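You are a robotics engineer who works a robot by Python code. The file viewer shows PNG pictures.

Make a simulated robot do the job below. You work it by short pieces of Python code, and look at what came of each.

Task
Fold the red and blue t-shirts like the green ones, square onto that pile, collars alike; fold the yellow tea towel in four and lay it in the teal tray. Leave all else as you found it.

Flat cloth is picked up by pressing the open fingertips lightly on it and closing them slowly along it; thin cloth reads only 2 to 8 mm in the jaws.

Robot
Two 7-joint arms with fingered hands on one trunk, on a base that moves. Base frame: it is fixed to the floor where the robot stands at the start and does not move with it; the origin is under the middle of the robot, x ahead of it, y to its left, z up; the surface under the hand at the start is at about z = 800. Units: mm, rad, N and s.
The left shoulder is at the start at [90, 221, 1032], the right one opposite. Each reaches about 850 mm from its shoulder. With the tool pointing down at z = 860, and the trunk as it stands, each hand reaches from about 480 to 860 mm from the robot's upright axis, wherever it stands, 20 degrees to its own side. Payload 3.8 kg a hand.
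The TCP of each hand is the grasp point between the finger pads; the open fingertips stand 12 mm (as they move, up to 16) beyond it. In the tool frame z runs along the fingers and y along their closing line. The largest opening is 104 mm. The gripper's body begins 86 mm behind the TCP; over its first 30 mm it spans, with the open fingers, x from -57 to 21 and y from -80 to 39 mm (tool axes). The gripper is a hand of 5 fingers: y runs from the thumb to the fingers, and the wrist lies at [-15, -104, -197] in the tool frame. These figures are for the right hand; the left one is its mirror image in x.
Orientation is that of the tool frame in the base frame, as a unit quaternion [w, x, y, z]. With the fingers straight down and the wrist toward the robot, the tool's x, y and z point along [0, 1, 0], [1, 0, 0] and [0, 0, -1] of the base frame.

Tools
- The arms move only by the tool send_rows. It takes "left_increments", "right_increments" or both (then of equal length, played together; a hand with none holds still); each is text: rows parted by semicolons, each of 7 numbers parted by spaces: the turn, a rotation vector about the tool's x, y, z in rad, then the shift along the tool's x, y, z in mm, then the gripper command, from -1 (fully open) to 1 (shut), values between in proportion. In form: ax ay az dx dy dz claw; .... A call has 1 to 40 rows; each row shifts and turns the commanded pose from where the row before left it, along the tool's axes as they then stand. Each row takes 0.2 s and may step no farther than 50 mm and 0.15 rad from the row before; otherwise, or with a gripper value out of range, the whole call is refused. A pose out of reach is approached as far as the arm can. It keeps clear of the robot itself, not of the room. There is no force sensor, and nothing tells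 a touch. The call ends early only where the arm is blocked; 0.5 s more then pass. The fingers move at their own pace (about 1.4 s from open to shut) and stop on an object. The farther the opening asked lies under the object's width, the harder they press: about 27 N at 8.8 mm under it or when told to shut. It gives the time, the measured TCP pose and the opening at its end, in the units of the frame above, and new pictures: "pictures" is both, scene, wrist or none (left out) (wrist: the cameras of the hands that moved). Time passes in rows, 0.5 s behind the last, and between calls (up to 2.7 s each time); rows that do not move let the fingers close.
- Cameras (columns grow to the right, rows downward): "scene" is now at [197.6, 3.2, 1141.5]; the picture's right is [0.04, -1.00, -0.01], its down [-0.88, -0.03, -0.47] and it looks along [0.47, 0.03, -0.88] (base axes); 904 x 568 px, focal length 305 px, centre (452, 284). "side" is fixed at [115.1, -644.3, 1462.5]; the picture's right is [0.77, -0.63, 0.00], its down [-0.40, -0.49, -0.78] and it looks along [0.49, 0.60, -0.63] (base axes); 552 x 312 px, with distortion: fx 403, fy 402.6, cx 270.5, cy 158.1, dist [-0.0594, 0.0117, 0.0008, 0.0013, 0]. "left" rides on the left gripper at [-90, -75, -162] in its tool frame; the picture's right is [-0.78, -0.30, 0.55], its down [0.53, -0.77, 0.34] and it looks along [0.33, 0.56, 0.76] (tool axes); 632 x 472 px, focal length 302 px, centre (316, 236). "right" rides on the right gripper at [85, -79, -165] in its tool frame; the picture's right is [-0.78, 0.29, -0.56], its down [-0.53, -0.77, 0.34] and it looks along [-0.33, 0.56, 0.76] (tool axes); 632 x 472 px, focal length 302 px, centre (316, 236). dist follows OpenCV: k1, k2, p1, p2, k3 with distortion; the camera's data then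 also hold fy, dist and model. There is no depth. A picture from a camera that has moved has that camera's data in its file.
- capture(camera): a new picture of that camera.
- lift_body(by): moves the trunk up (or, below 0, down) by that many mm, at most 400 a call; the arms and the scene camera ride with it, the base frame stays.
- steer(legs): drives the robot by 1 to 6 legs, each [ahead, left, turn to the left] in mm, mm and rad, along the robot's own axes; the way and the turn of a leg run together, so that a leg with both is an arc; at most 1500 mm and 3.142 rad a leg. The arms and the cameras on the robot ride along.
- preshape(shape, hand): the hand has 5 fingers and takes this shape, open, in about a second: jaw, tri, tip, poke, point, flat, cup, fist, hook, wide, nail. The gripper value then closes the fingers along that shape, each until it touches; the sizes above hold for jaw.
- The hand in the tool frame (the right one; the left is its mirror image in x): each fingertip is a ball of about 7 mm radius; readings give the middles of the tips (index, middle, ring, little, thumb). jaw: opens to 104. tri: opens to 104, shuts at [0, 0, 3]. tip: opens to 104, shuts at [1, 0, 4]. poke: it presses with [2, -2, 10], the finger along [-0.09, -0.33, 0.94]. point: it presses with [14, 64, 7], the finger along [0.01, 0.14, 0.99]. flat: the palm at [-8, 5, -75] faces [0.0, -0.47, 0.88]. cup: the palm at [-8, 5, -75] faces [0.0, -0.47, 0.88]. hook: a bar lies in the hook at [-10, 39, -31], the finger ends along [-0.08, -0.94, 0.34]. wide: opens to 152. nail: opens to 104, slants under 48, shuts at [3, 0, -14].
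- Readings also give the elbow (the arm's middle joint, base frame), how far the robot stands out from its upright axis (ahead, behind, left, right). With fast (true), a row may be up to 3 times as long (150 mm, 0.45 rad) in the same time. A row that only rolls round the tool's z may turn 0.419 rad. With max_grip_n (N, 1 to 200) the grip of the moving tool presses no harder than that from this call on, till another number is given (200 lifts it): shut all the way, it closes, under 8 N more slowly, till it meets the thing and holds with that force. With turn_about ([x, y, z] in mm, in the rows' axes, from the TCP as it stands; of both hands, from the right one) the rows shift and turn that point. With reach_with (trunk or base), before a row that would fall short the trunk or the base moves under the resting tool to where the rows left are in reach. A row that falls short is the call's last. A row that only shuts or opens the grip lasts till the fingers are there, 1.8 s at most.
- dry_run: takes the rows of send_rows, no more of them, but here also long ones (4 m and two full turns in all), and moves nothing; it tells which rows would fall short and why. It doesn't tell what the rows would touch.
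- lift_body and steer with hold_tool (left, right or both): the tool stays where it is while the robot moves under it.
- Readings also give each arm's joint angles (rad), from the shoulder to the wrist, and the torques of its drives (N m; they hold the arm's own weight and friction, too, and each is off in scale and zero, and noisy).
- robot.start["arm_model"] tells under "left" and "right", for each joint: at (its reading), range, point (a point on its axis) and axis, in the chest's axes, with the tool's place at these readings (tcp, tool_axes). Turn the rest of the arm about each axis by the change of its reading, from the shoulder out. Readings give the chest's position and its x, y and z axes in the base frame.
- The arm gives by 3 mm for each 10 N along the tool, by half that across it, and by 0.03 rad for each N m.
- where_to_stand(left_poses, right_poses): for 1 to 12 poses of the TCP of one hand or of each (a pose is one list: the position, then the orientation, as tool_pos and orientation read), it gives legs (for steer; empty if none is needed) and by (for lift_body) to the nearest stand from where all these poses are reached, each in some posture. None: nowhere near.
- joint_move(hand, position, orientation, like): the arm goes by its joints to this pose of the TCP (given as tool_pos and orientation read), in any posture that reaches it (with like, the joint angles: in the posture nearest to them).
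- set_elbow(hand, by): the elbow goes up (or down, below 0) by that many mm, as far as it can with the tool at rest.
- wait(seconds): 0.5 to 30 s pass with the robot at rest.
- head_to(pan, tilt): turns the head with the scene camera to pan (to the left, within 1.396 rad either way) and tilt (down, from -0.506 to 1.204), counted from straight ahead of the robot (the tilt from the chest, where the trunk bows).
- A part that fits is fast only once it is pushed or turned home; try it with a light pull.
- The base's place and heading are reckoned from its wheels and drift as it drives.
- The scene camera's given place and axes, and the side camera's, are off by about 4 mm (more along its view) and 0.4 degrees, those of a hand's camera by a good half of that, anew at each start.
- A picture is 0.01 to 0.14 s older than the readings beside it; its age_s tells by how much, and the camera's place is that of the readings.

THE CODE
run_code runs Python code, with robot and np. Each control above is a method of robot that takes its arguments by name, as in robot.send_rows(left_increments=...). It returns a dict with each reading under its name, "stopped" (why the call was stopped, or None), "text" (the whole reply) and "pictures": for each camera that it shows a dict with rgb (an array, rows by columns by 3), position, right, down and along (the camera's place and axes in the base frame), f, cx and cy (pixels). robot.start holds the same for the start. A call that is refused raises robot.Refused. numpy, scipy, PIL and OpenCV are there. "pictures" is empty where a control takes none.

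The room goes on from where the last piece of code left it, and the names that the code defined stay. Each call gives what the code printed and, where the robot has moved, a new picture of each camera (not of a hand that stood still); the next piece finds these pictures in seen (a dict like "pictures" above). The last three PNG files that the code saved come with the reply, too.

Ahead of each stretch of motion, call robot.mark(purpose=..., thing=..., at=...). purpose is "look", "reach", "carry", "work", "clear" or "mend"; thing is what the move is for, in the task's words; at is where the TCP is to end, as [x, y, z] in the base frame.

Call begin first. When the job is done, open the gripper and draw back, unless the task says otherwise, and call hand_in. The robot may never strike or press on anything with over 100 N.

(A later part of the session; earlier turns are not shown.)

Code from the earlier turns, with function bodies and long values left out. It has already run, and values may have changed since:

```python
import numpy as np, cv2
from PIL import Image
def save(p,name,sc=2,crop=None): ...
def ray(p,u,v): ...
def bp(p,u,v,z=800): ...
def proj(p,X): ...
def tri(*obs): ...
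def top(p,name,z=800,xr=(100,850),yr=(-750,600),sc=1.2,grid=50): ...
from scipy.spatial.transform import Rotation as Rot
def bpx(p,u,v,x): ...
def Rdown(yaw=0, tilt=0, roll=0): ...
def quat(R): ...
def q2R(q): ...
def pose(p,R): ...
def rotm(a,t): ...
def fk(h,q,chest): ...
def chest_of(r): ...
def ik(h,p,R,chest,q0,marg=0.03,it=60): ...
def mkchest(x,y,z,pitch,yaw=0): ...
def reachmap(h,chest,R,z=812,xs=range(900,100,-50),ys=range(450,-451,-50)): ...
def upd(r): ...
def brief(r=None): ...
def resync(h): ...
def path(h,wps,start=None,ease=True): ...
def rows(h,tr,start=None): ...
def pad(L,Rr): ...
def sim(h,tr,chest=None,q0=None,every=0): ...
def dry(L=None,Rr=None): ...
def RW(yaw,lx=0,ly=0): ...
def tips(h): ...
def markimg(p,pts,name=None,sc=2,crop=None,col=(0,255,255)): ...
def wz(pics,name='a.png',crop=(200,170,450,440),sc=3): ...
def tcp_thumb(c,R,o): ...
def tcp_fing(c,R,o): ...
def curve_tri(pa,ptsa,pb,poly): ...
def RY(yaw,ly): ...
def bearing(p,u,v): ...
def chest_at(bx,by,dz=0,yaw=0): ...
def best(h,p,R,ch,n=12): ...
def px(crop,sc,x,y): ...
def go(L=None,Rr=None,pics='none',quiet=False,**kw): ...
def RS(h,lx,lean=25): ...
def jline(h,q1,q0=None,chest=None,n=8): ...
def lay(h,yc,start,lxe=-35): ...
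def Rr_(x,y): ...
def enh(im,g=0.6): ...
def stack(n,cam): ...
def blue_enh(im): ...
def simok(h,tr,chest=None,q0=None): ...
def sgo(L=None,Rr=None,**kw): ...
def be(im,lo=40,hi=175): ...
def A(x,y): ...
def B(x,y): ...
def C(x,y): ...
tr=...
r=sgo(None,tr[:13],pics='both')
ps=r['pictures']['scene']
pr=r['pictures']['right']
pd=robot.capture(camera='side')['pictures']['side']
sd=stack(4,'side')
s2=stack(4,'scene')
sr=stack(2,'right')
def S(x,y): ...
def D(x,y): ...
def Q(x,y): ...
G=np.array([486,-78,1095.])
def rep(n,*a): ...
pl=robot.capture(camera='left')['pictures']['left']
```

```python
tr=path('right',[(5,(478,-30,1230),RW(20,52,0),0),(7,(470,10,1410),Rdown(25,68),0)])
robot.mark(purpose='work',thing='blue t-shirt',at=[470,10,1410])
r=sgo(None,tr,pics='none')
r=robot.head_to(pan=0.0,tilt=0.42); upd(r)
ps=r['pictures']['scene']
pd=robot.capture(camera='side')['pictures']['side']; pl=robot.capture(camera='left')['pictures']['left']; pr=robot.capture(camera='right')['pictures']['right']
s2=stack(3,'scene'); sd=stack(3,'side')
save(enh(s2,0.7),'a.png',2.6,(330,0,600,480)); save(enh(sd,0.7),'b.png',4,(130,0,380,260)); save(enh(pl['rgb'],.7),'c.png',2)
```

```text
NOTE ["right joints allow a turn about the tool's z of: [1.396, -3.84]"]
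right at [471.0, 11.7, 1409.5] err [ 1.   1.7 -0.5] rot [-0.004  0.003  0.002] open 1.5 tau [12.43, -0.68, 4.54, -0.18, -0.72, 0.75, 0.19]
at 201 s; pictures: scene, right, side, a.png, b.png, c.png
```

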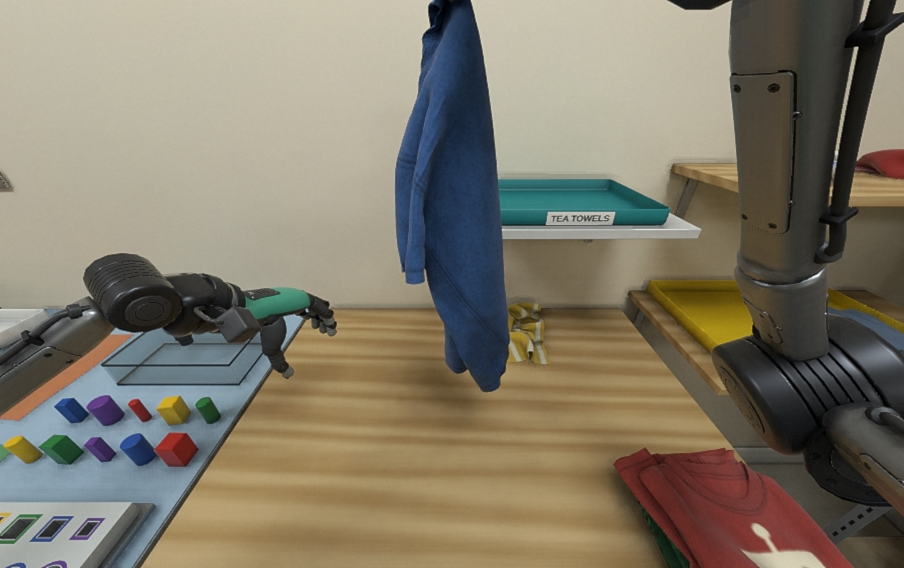

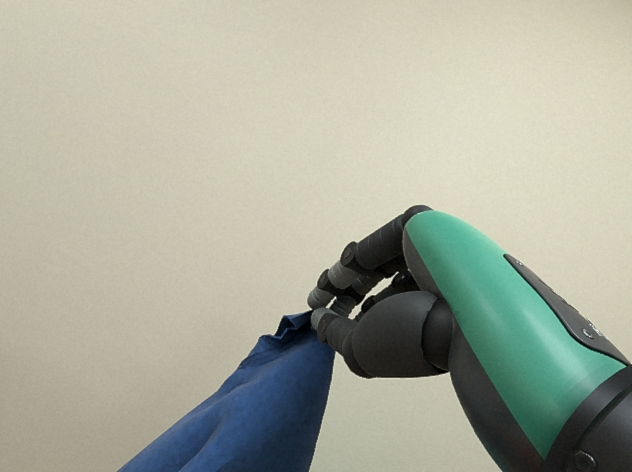

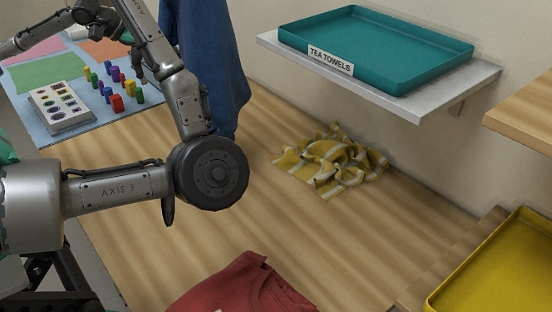

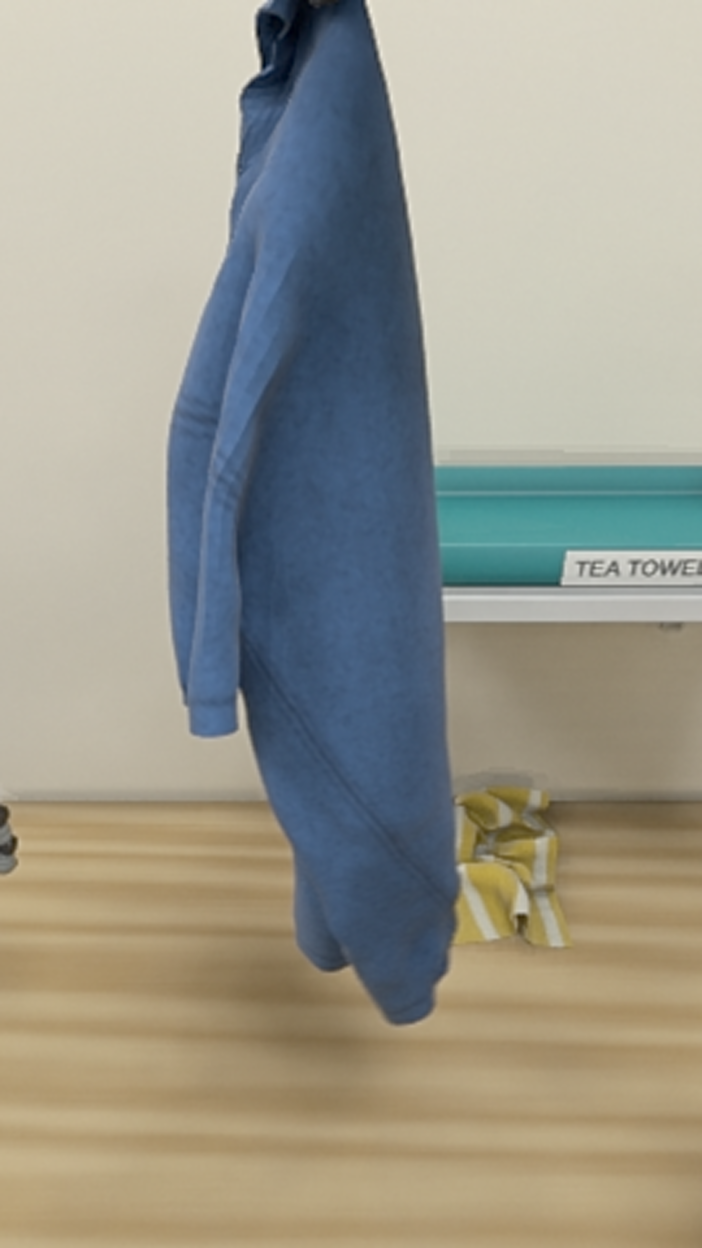

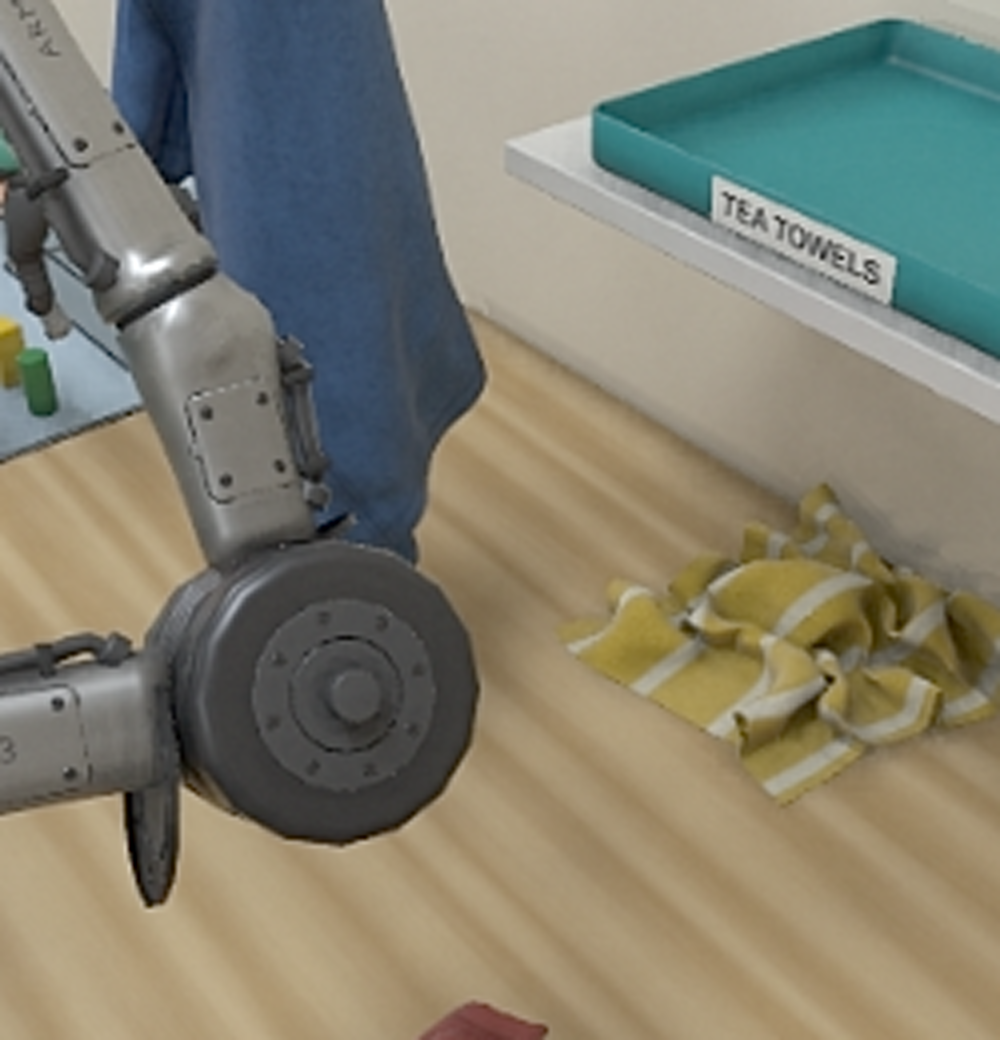

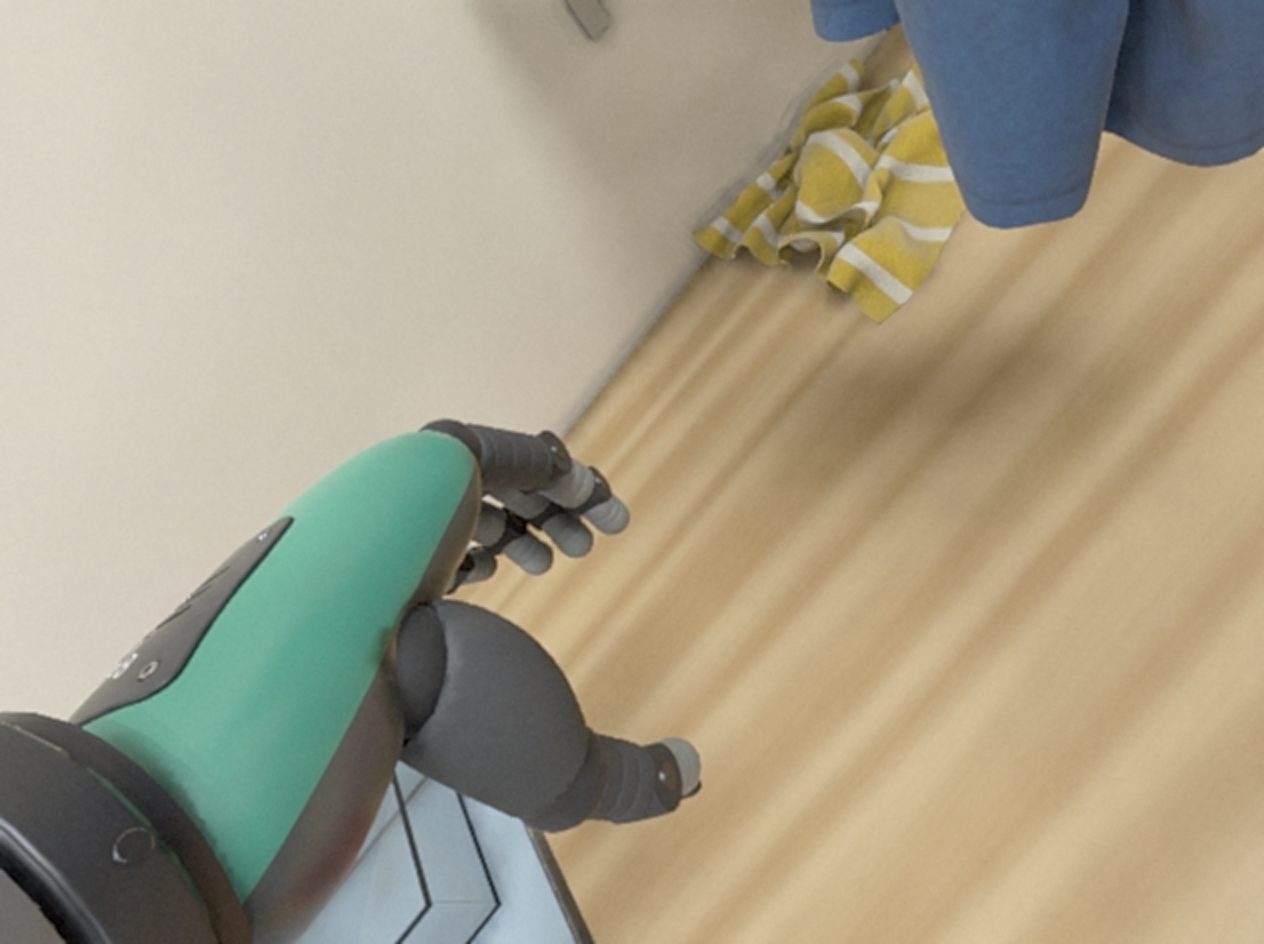

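```python
s2=stack(8,'scene')
def hp(im,s=3,k=5):
    b=im[...,2].astype(np.float32)+im[...,1].astype(np.float32)*0.7; g=cv2.GaussianBlur(b,(0,0),s)
    return np.clip(128+k*128*(b-g)/(g+10)+ (g-150)*0.5,0,255).astype(np.uint8)
h=hp(s2)
Image.fromarray(np.hstack([cv2.resize(h[0:215,380:520],None,fx=6,fy=6,interpolation=cv2.INTER_CUBIC),cv2.resize(h[185:400,380:520],None,fx=6,fy=6,interpolation=cv2.INTER_CUBIC)])).save('a.png')
sr=stack(4,'right'); save(hp(sr),'b.png',6,(150,280,370,472))
print(ps['position'])
```

```text
[ 127.3   13.2 1325.4]
at 203 s; pictures: a.png, b.png
```

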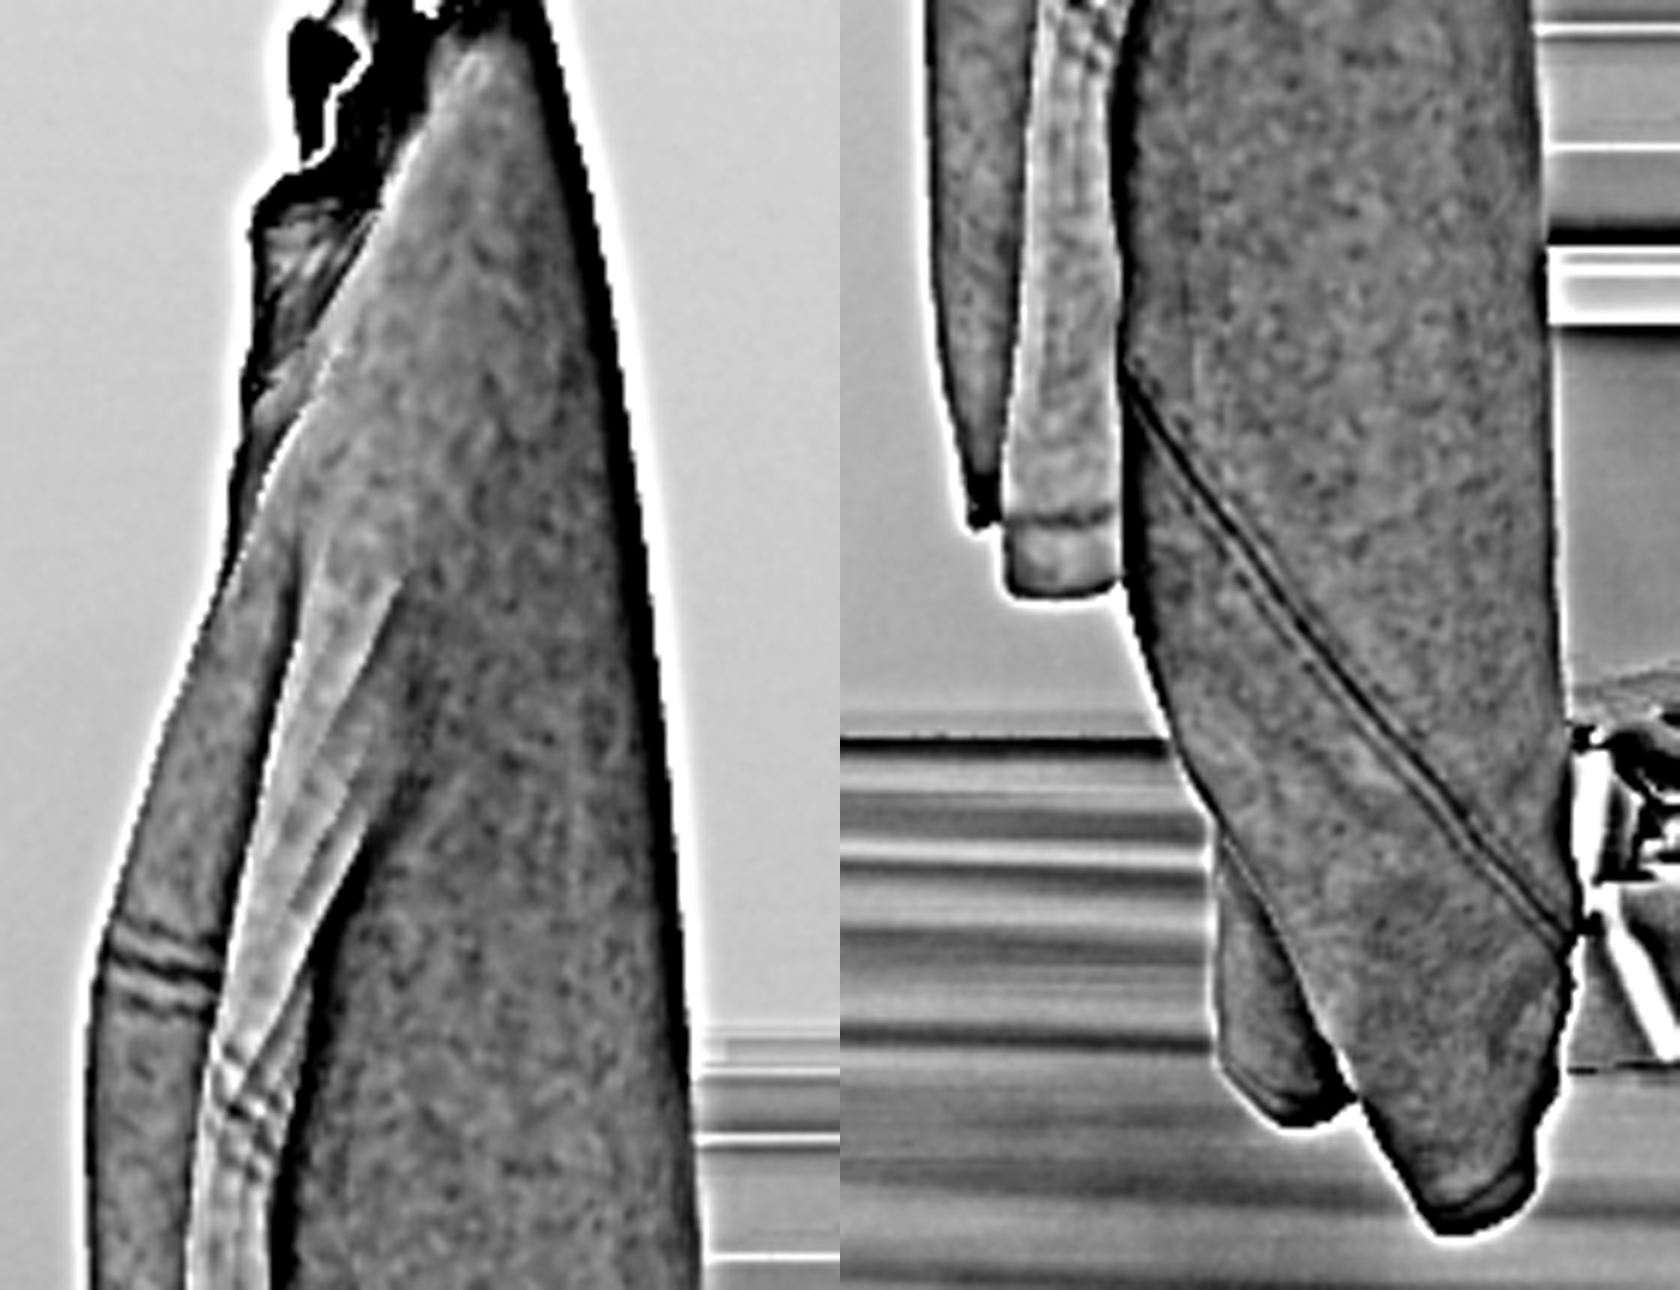

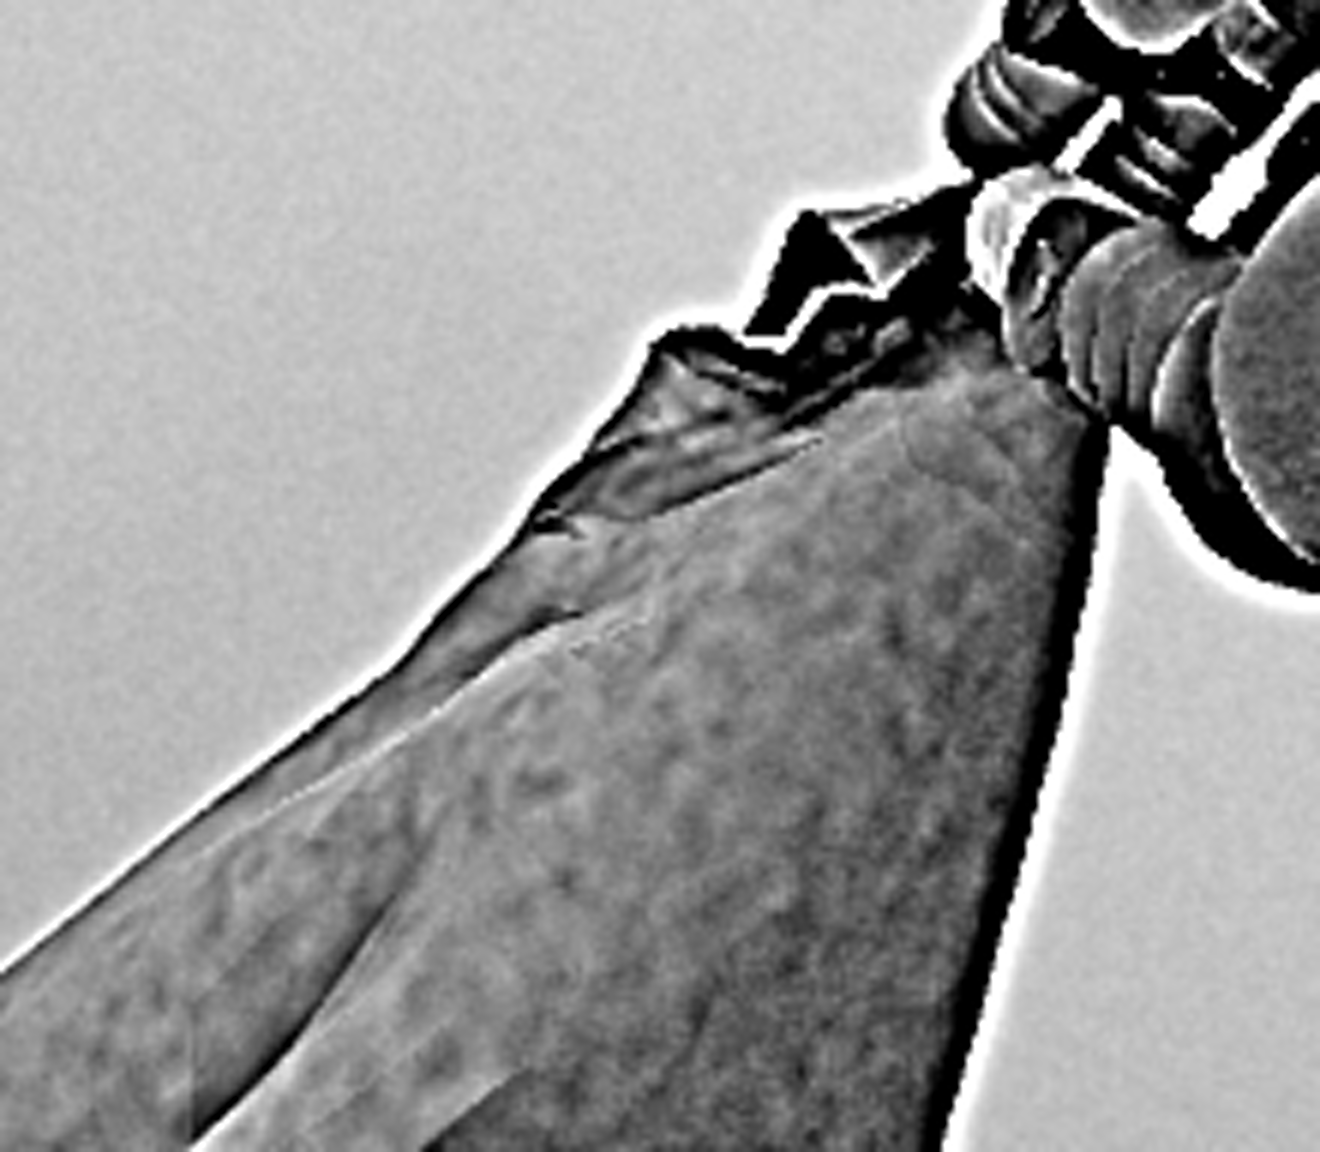

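```python
Rr=path('right',[(12,(440,20,1400),Rdown(100,55),0)])
sim('right',Rr,every=3)
L=path('left',[(12,(450,240,1200),RW(0,10,-70),70)])
sim('left',L,every=3); dry(L,Rr)
```

```text
0 [ 468.   11. 1409.] [ 1.4   0.33 -0.49  2.14  0.41 -1.23  0.62] elb [ 302. -289. 1113.] wr [ 281. -110. 1389.]
3 [ 461.   13. 1407.] [ 1.36  0.4  -0.37  2.03  0.91 -1.03  0.35] elb [ 293. -311. 1107.] wr [ 321. -161. 1399.]
6 [ 452.   16. 1404.] [ 1.39  0.37 -0.31  1.77  1.54 -1.04 -0.12] elb [ 297. -304. 1115.] wr [ 390. -199. 1412.]
9 [ 444.   19. 1401.] [ 1.49  0.24 -0.27  1.44  1.89 -1.29 -0.43] elb [ 311. -269. 1139.] wr [ 462. -203. 1424.]
right sim bad [] min elbow z 1107 q end [ 1.55  0.18 -0.27  1.27  2.   -1.43 -0.52]
0 [ 480.  235. 1010.] [ 0.6   1.07 -0.28  2.14  1.13 -1.2   0.3 ] elb [ 116.  486. 1050.] wr [ 363.  315. 1183.]
3 [ 472.  236. 1059.] [ 0.53  1.08 -0.08  2.09  1.4  -1.16  0.36] elb [ 105.  491. 1052.] wr [ 362.  359. 1210.]
6 [ 463.  238. 1121.] [ 0.46  1.03  0.12  2.04  1.64 -1.15  0.48] elb [  99.  486. 1038.] wr [ 355.  402. 1228.]
9 [ 454.  239. 1176.] [ 0.42  0.95  0.25  2.03  1.77 -1.11  0.66] elb [  98.  476. 1020.] wr [ 344.  425. 1234.]
left sim bad [] min elbow z 1013 q end [ 0.41  0.92  0.29  2.04  1.8  -1.08  0.76]
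left 12 max step [20.964  0.125]
right 12 max step [3.436 0.137]
every row is in reach
left fingertips at the last pose, as now bent (base frame): [[491.0, 236.0, 1211.0], [494.0, 242.0, 1195.0], [496.0, 251.0, 1182.0], [501.0, 268.0, 1172.0], [408.0, 239.0, 1191.0]]
right fingertips at the last pose, as now bent (base frame): [[434.0, 28.0, 1403.0], [451.0, 29.0, 1403.0], [468.0, 28.0, 1402.0], [484.0, 22.0, 1411.0], [442.0, 20.0, 1396.0]]
at 203 s; pictures: scene, side
```

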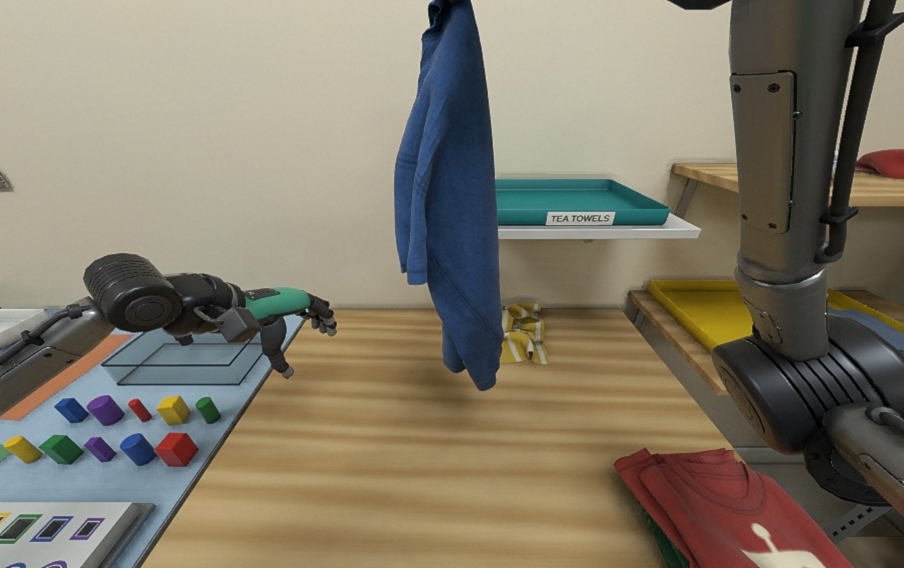

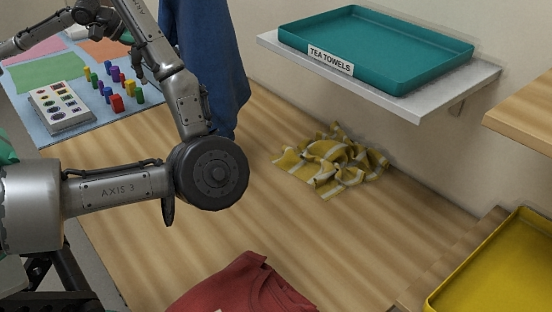

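```python
robot.mark(purpose='reach',thing='blue t-shirt',at=[450,240,1200])
r=sgo(L,Rr,pics='none')
def look(n=4):
    global ps,pl,pr,pd
    ps=robot.capture(camera='scene')['pictures']['scene']; pl=robot.capture(camera='left')['pictures']['left']
    pr=robot.capture(camera='right')['pictures']['right']; pd=robot.capture(camera='side')['pictures']['side']
look()
save(enh(ps['rgb'],0.7),'a.png',2.8,(300,0,600,450)); save(enh(pl['rgb'],.7),'b.png',2.5)
```

```text
NOTE ["left joints allow a turn about the tool's z of: [2.443, -2.793]", "right joints allow a turn about the tool's z of: [2.967, -0.873]"]
left at [450.3, 241.6, 1199.5] err [ 0.3  1.6 -0.5] rot [-0.003 -0.001  0.   ] open 70.7 tau [9.58, 10.11, 5.43, 1.19, 0.4, 1.21, -0.01]
right at [440.8, 21.8, 1399.5] err [ 0.8  1.8 -0.5] rot [-0.005  0.002 -0.002] open 0.0 tau [14.91, 0.62, 3.63, 2.51, 0.55, 0.94, 0.21]
at 206 s; pictures: scene, right, left, side, a.png, b.png
```

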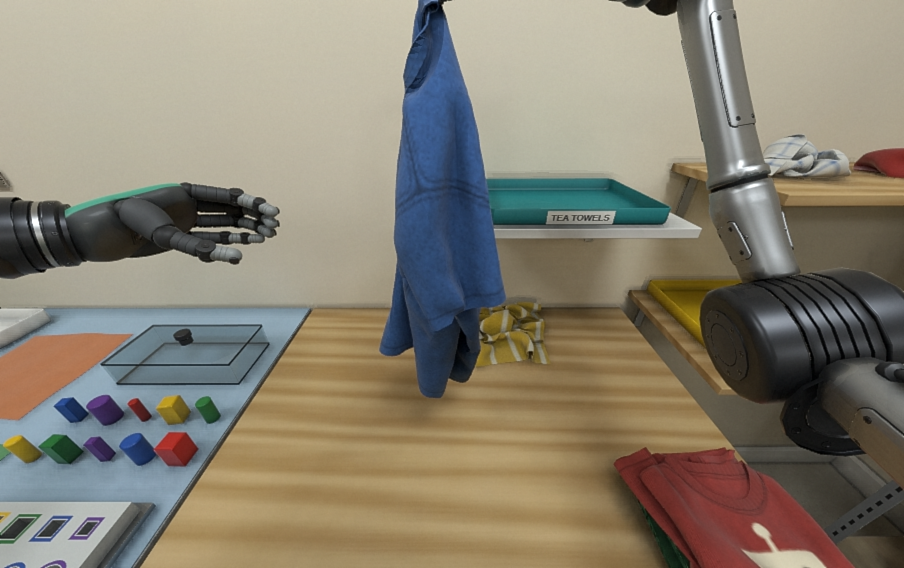

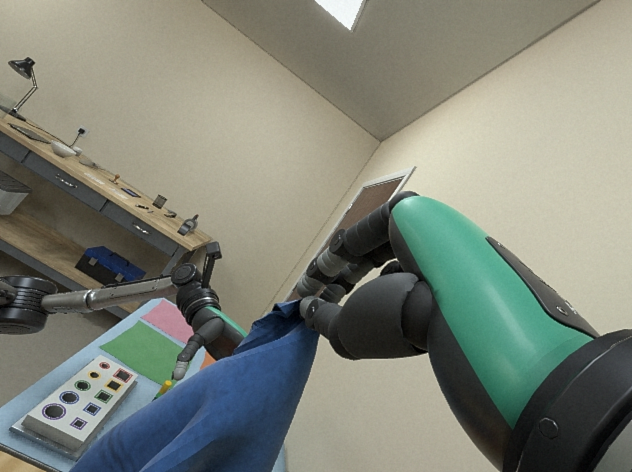

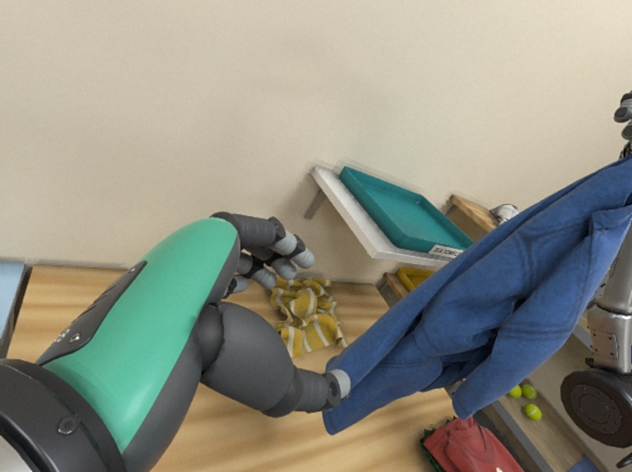

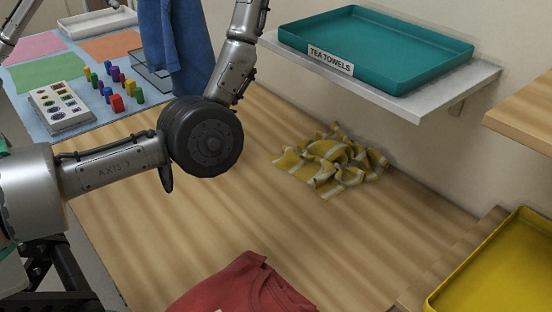

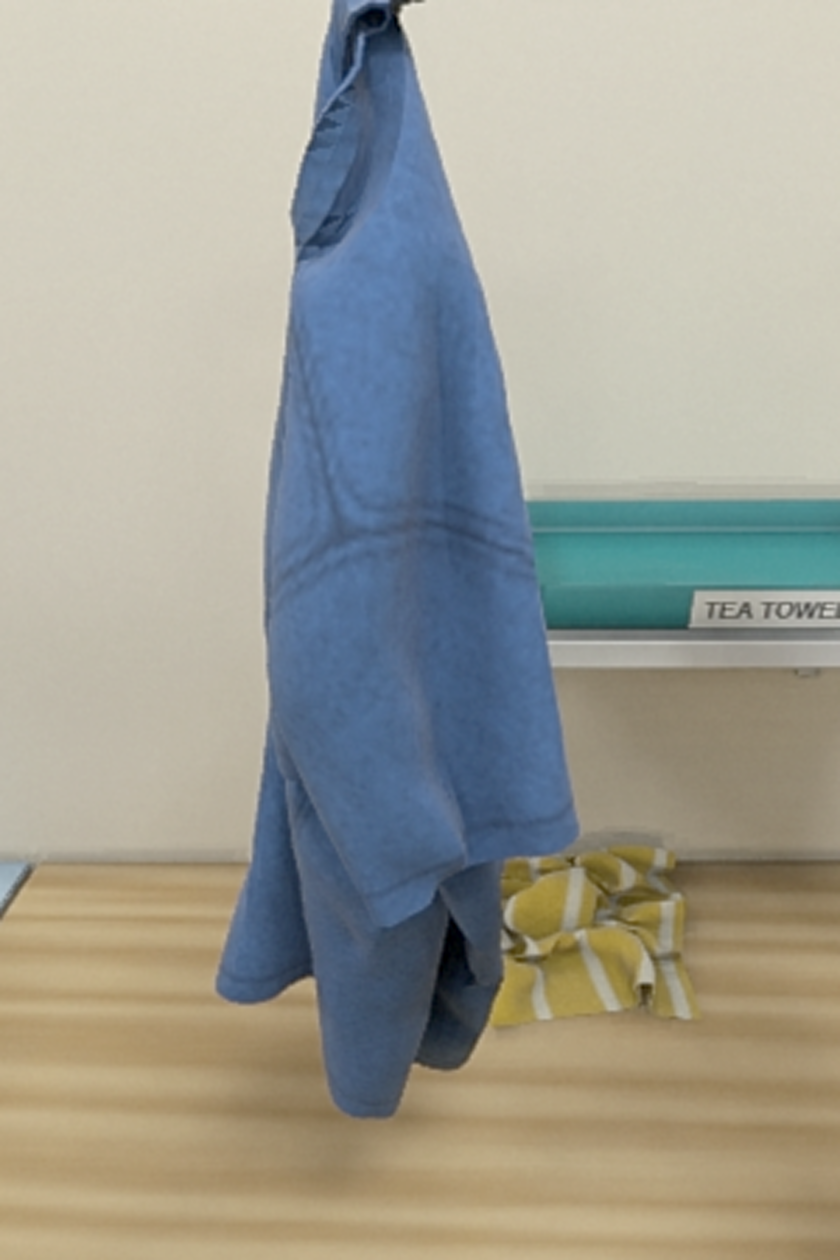

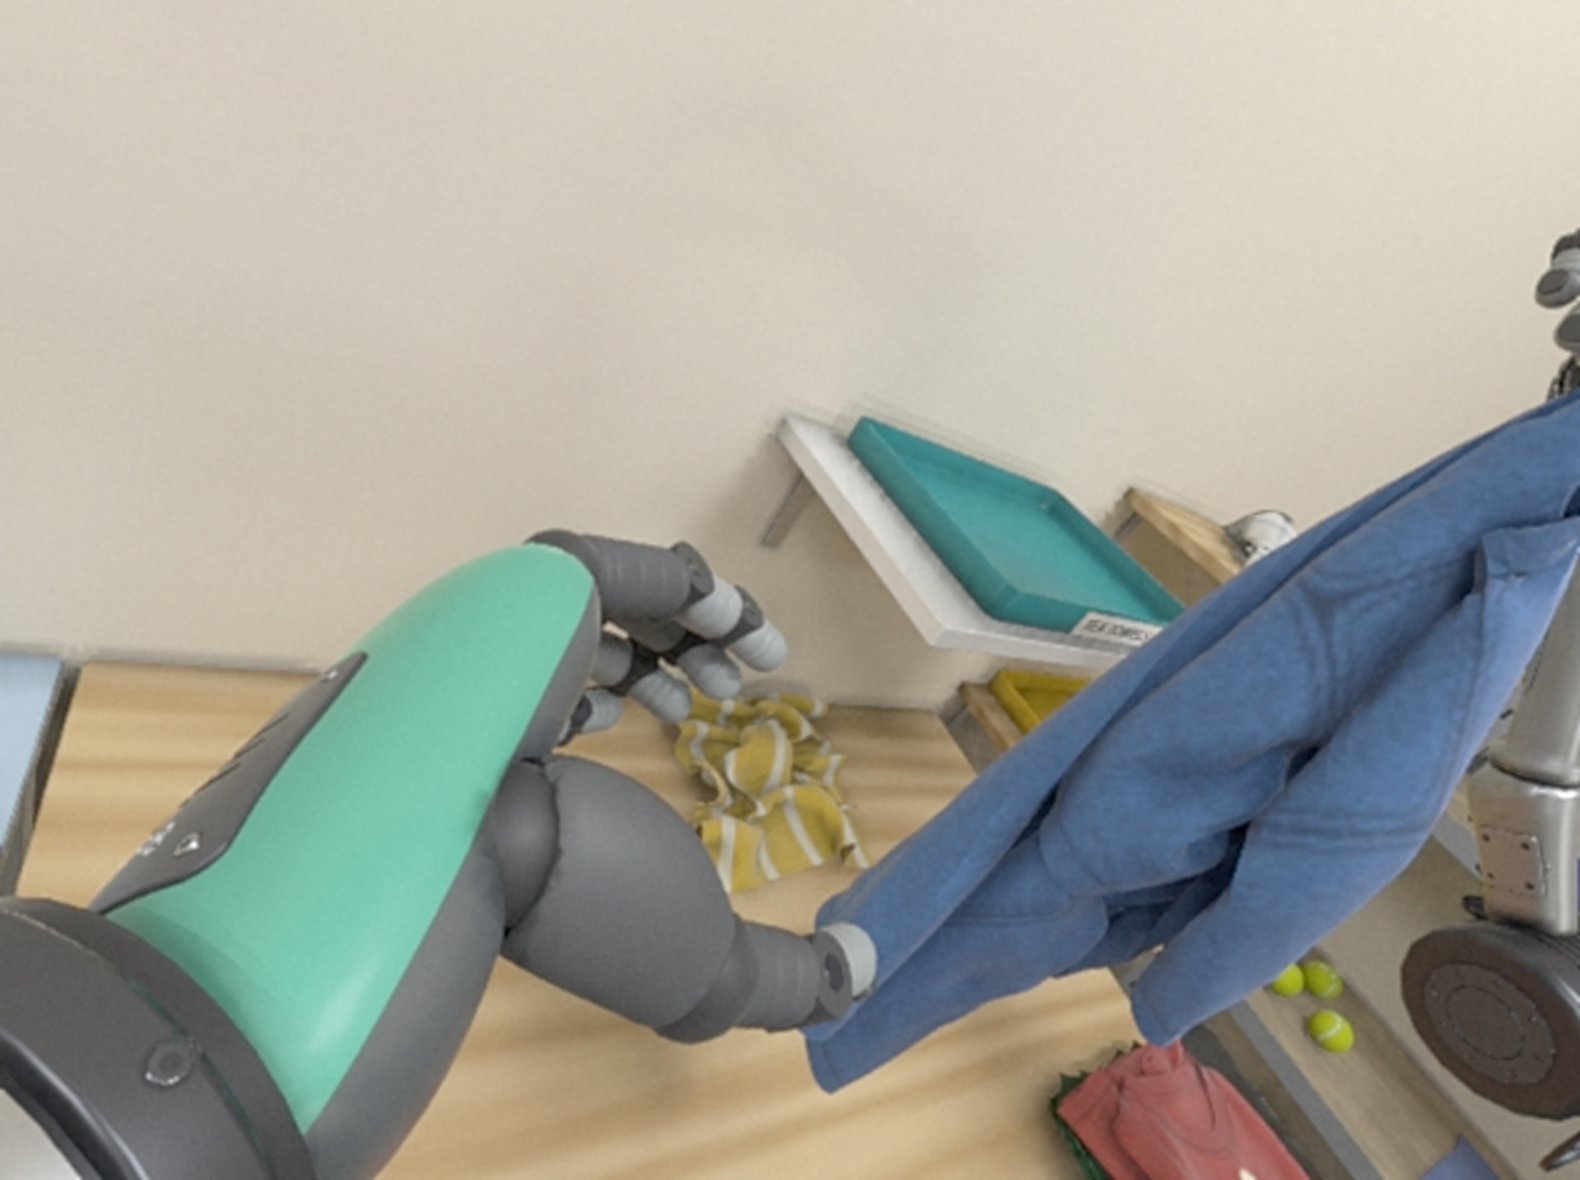

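```python
def epi(p1,u,v,p2,im,sc,off,ds=np.arange(200,700,10)):
    o=np.array(p1['position']); d=ray(p1,u,v); d=d[1] if isinstance(d,tuple) else d; d=d/np.linalg.norm(d)
    for t in ds:
        X=o+t*d; a,b=proj(p2,X)
        c=(int((a+.5-off[0])*sc),int((b+.5-off[1])*sc))
        cv2.circle(im,c,2,(255,255,0),-1)
        if t%20==0: cv2.putText(im,str(int(t)),(c[0]-10,c[1]-6),0,0.4,(255,0,0),1)
    return o,d
im=cv2.resize(enh(ps['rgb'],.7)[0:400,340:540],None,fx=4,fy=4,interpolation=cv2.INTER_CUBIC)
print(tips('left').round()); print([proj(pl,t).round() for t in tips('left')], 'seen index',(760/2.5,645/2.5),'thumb',(845/2.5,962/2.5))
for u,v in [(1320/2.5,610/2.5),(1405/2.5,845/2.5),(1485/2.5,540/2.5),(1045/2.5,840/2.5)]:
    o,d=epi(pl,u-0.5,v-0.5,ps,im,4,(340,0),np.arange(280,480,10)); print([ (t,(o+t*d).round().tolist()) for t in (320,340,360,380)])
print(tri((ps,300+340/2.8,535/2.8),(pl,1405/2.5,845/2.5)))
Image.fromarray(im).save('a.png')
save(hp(pl['rgb'].astype(float),4,3),'b.png',6,(400,140,632,400))
```

```text
[[ 491.  236. 1211.]
 [ 494.  242. 1195.]
 [ 496.  251. 1182.]
 [ 500.  269. 1172.]
 [ 408.  238. 1191.]]
[array([307., 259.]), array([289., 271.]), array([270., 280.]), array([242., 284.]), array([341., 386.])] seen index (304.0, 258.0) thumb (338.0, 384.8)
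[(320, [452.0, 61.0, 1290.0]), (340, [458.0, 42.0, 1287.0]), (360, [465.0, 23.0, 1285.0]), (380, [471.0, 5.0, 1283.0])]
[(320, [386.0, 55.0, 1250.0]), (340, [387.0, 36.0, 1245.0]), (360, [389.0, 16.0, 1240.0]), (380, [391.0, -3.0, 1235.0])]
[(320, [437.0, 55.0, 1334.0]), (340, [442.0, 35.0, 1335.0]), (360, [447.0, 16.0, 1335.0]), (380, [452.0, -3.0, 1336.0])]
[(320, [446.0, 100.0, 1169.0]), (340, [452.0, 84.0, 1159.0]), (360, [458.0, 67.0, 1149.0]), (380, [463.0, 51.0, 1140.0])]
(array([ 387.9,   41.4, 1252.7]), [array([-1.4,  7.8]), array([ 5. , -6.3])])
at 206 s; pictures: a.png, b.png
```

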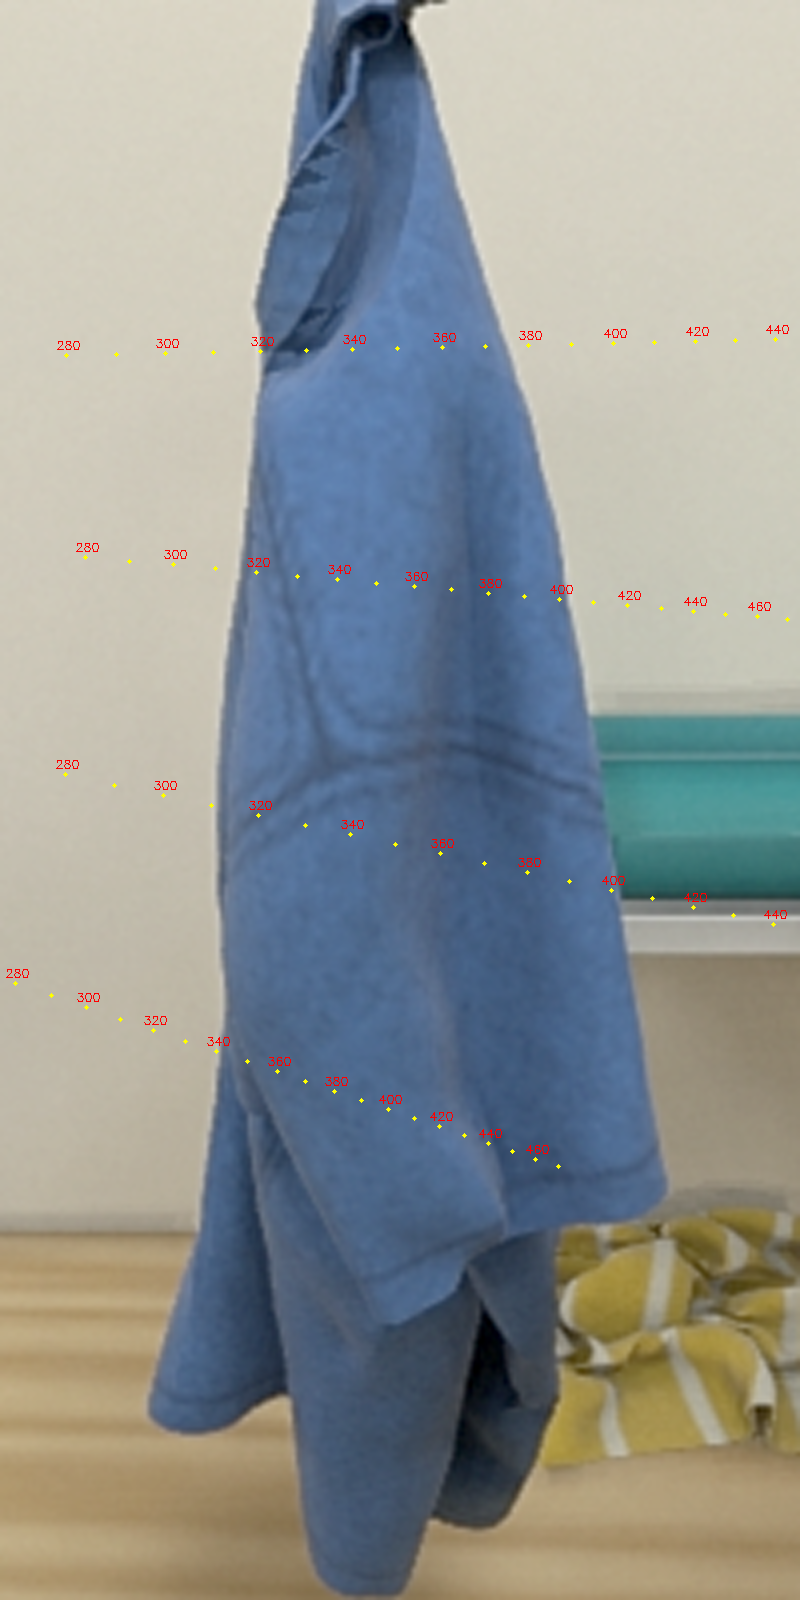

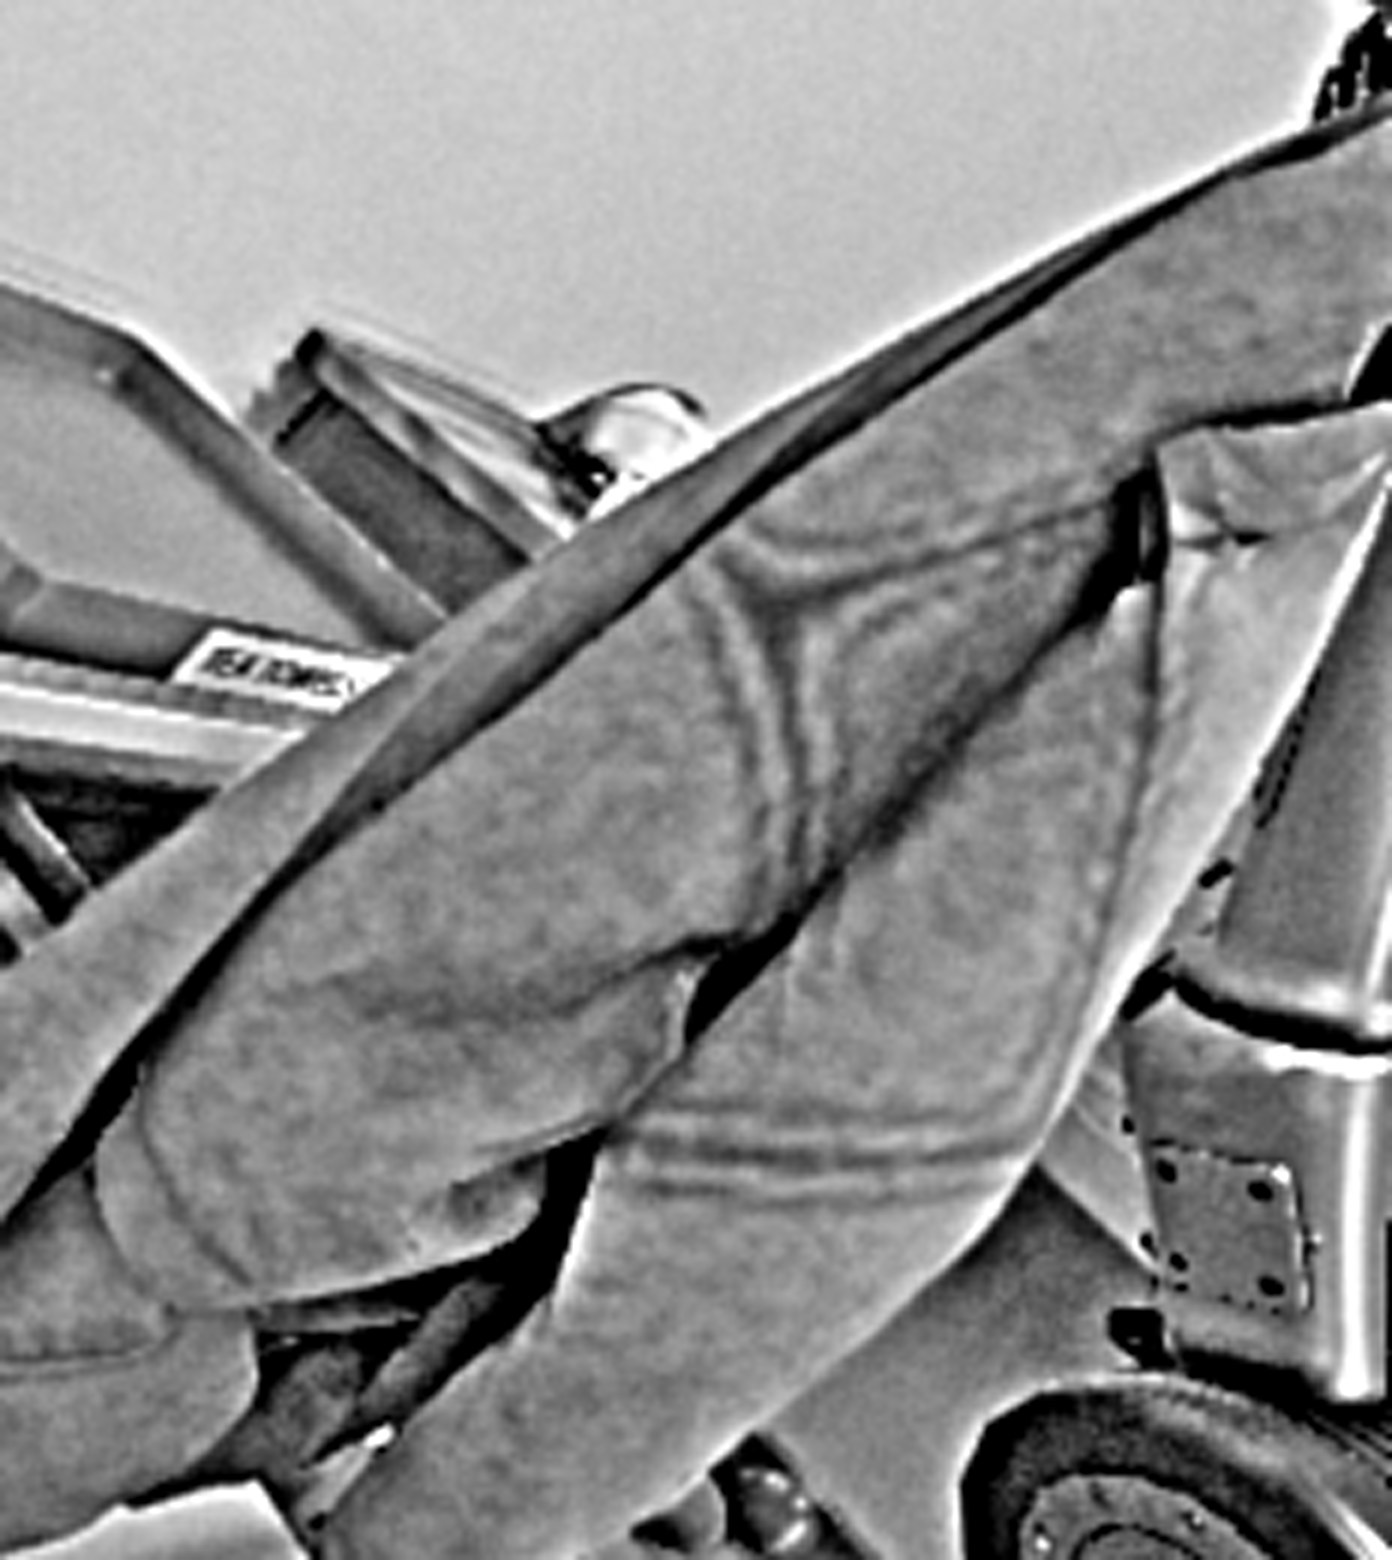

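```python
pl0=pl; ps_0=ps
Rz=lambda a: Rot.from_euler('z',a,degrees=True).as_matrix()
RL=Rz(-15)@RW(0,0,-80)
L=path('left',[(7,(473,122,1303),RL,58)])
r=sgo(L,None,pics='none')
look()
save(enh(ps['rgb'],0.7),'a.png',4,(250,0,540,300)); save(enh(pl['rgb'],.7),'b.png',2.5)
```

```text
NOTE ["left joints allow a turn about the tool's z of: [2.269, -1.745]"]
left at [473.2, 123.3, 1302.4] err [ 0.2  1.3 -0.6] rot [0.    0.002 0.001] open 58.5 tau [13.46, 3.57, 5.68, 1.09, 0.51, 1.17, -0.04]
at 210 s; pictures: scene, left, side, a.png, b.png
```

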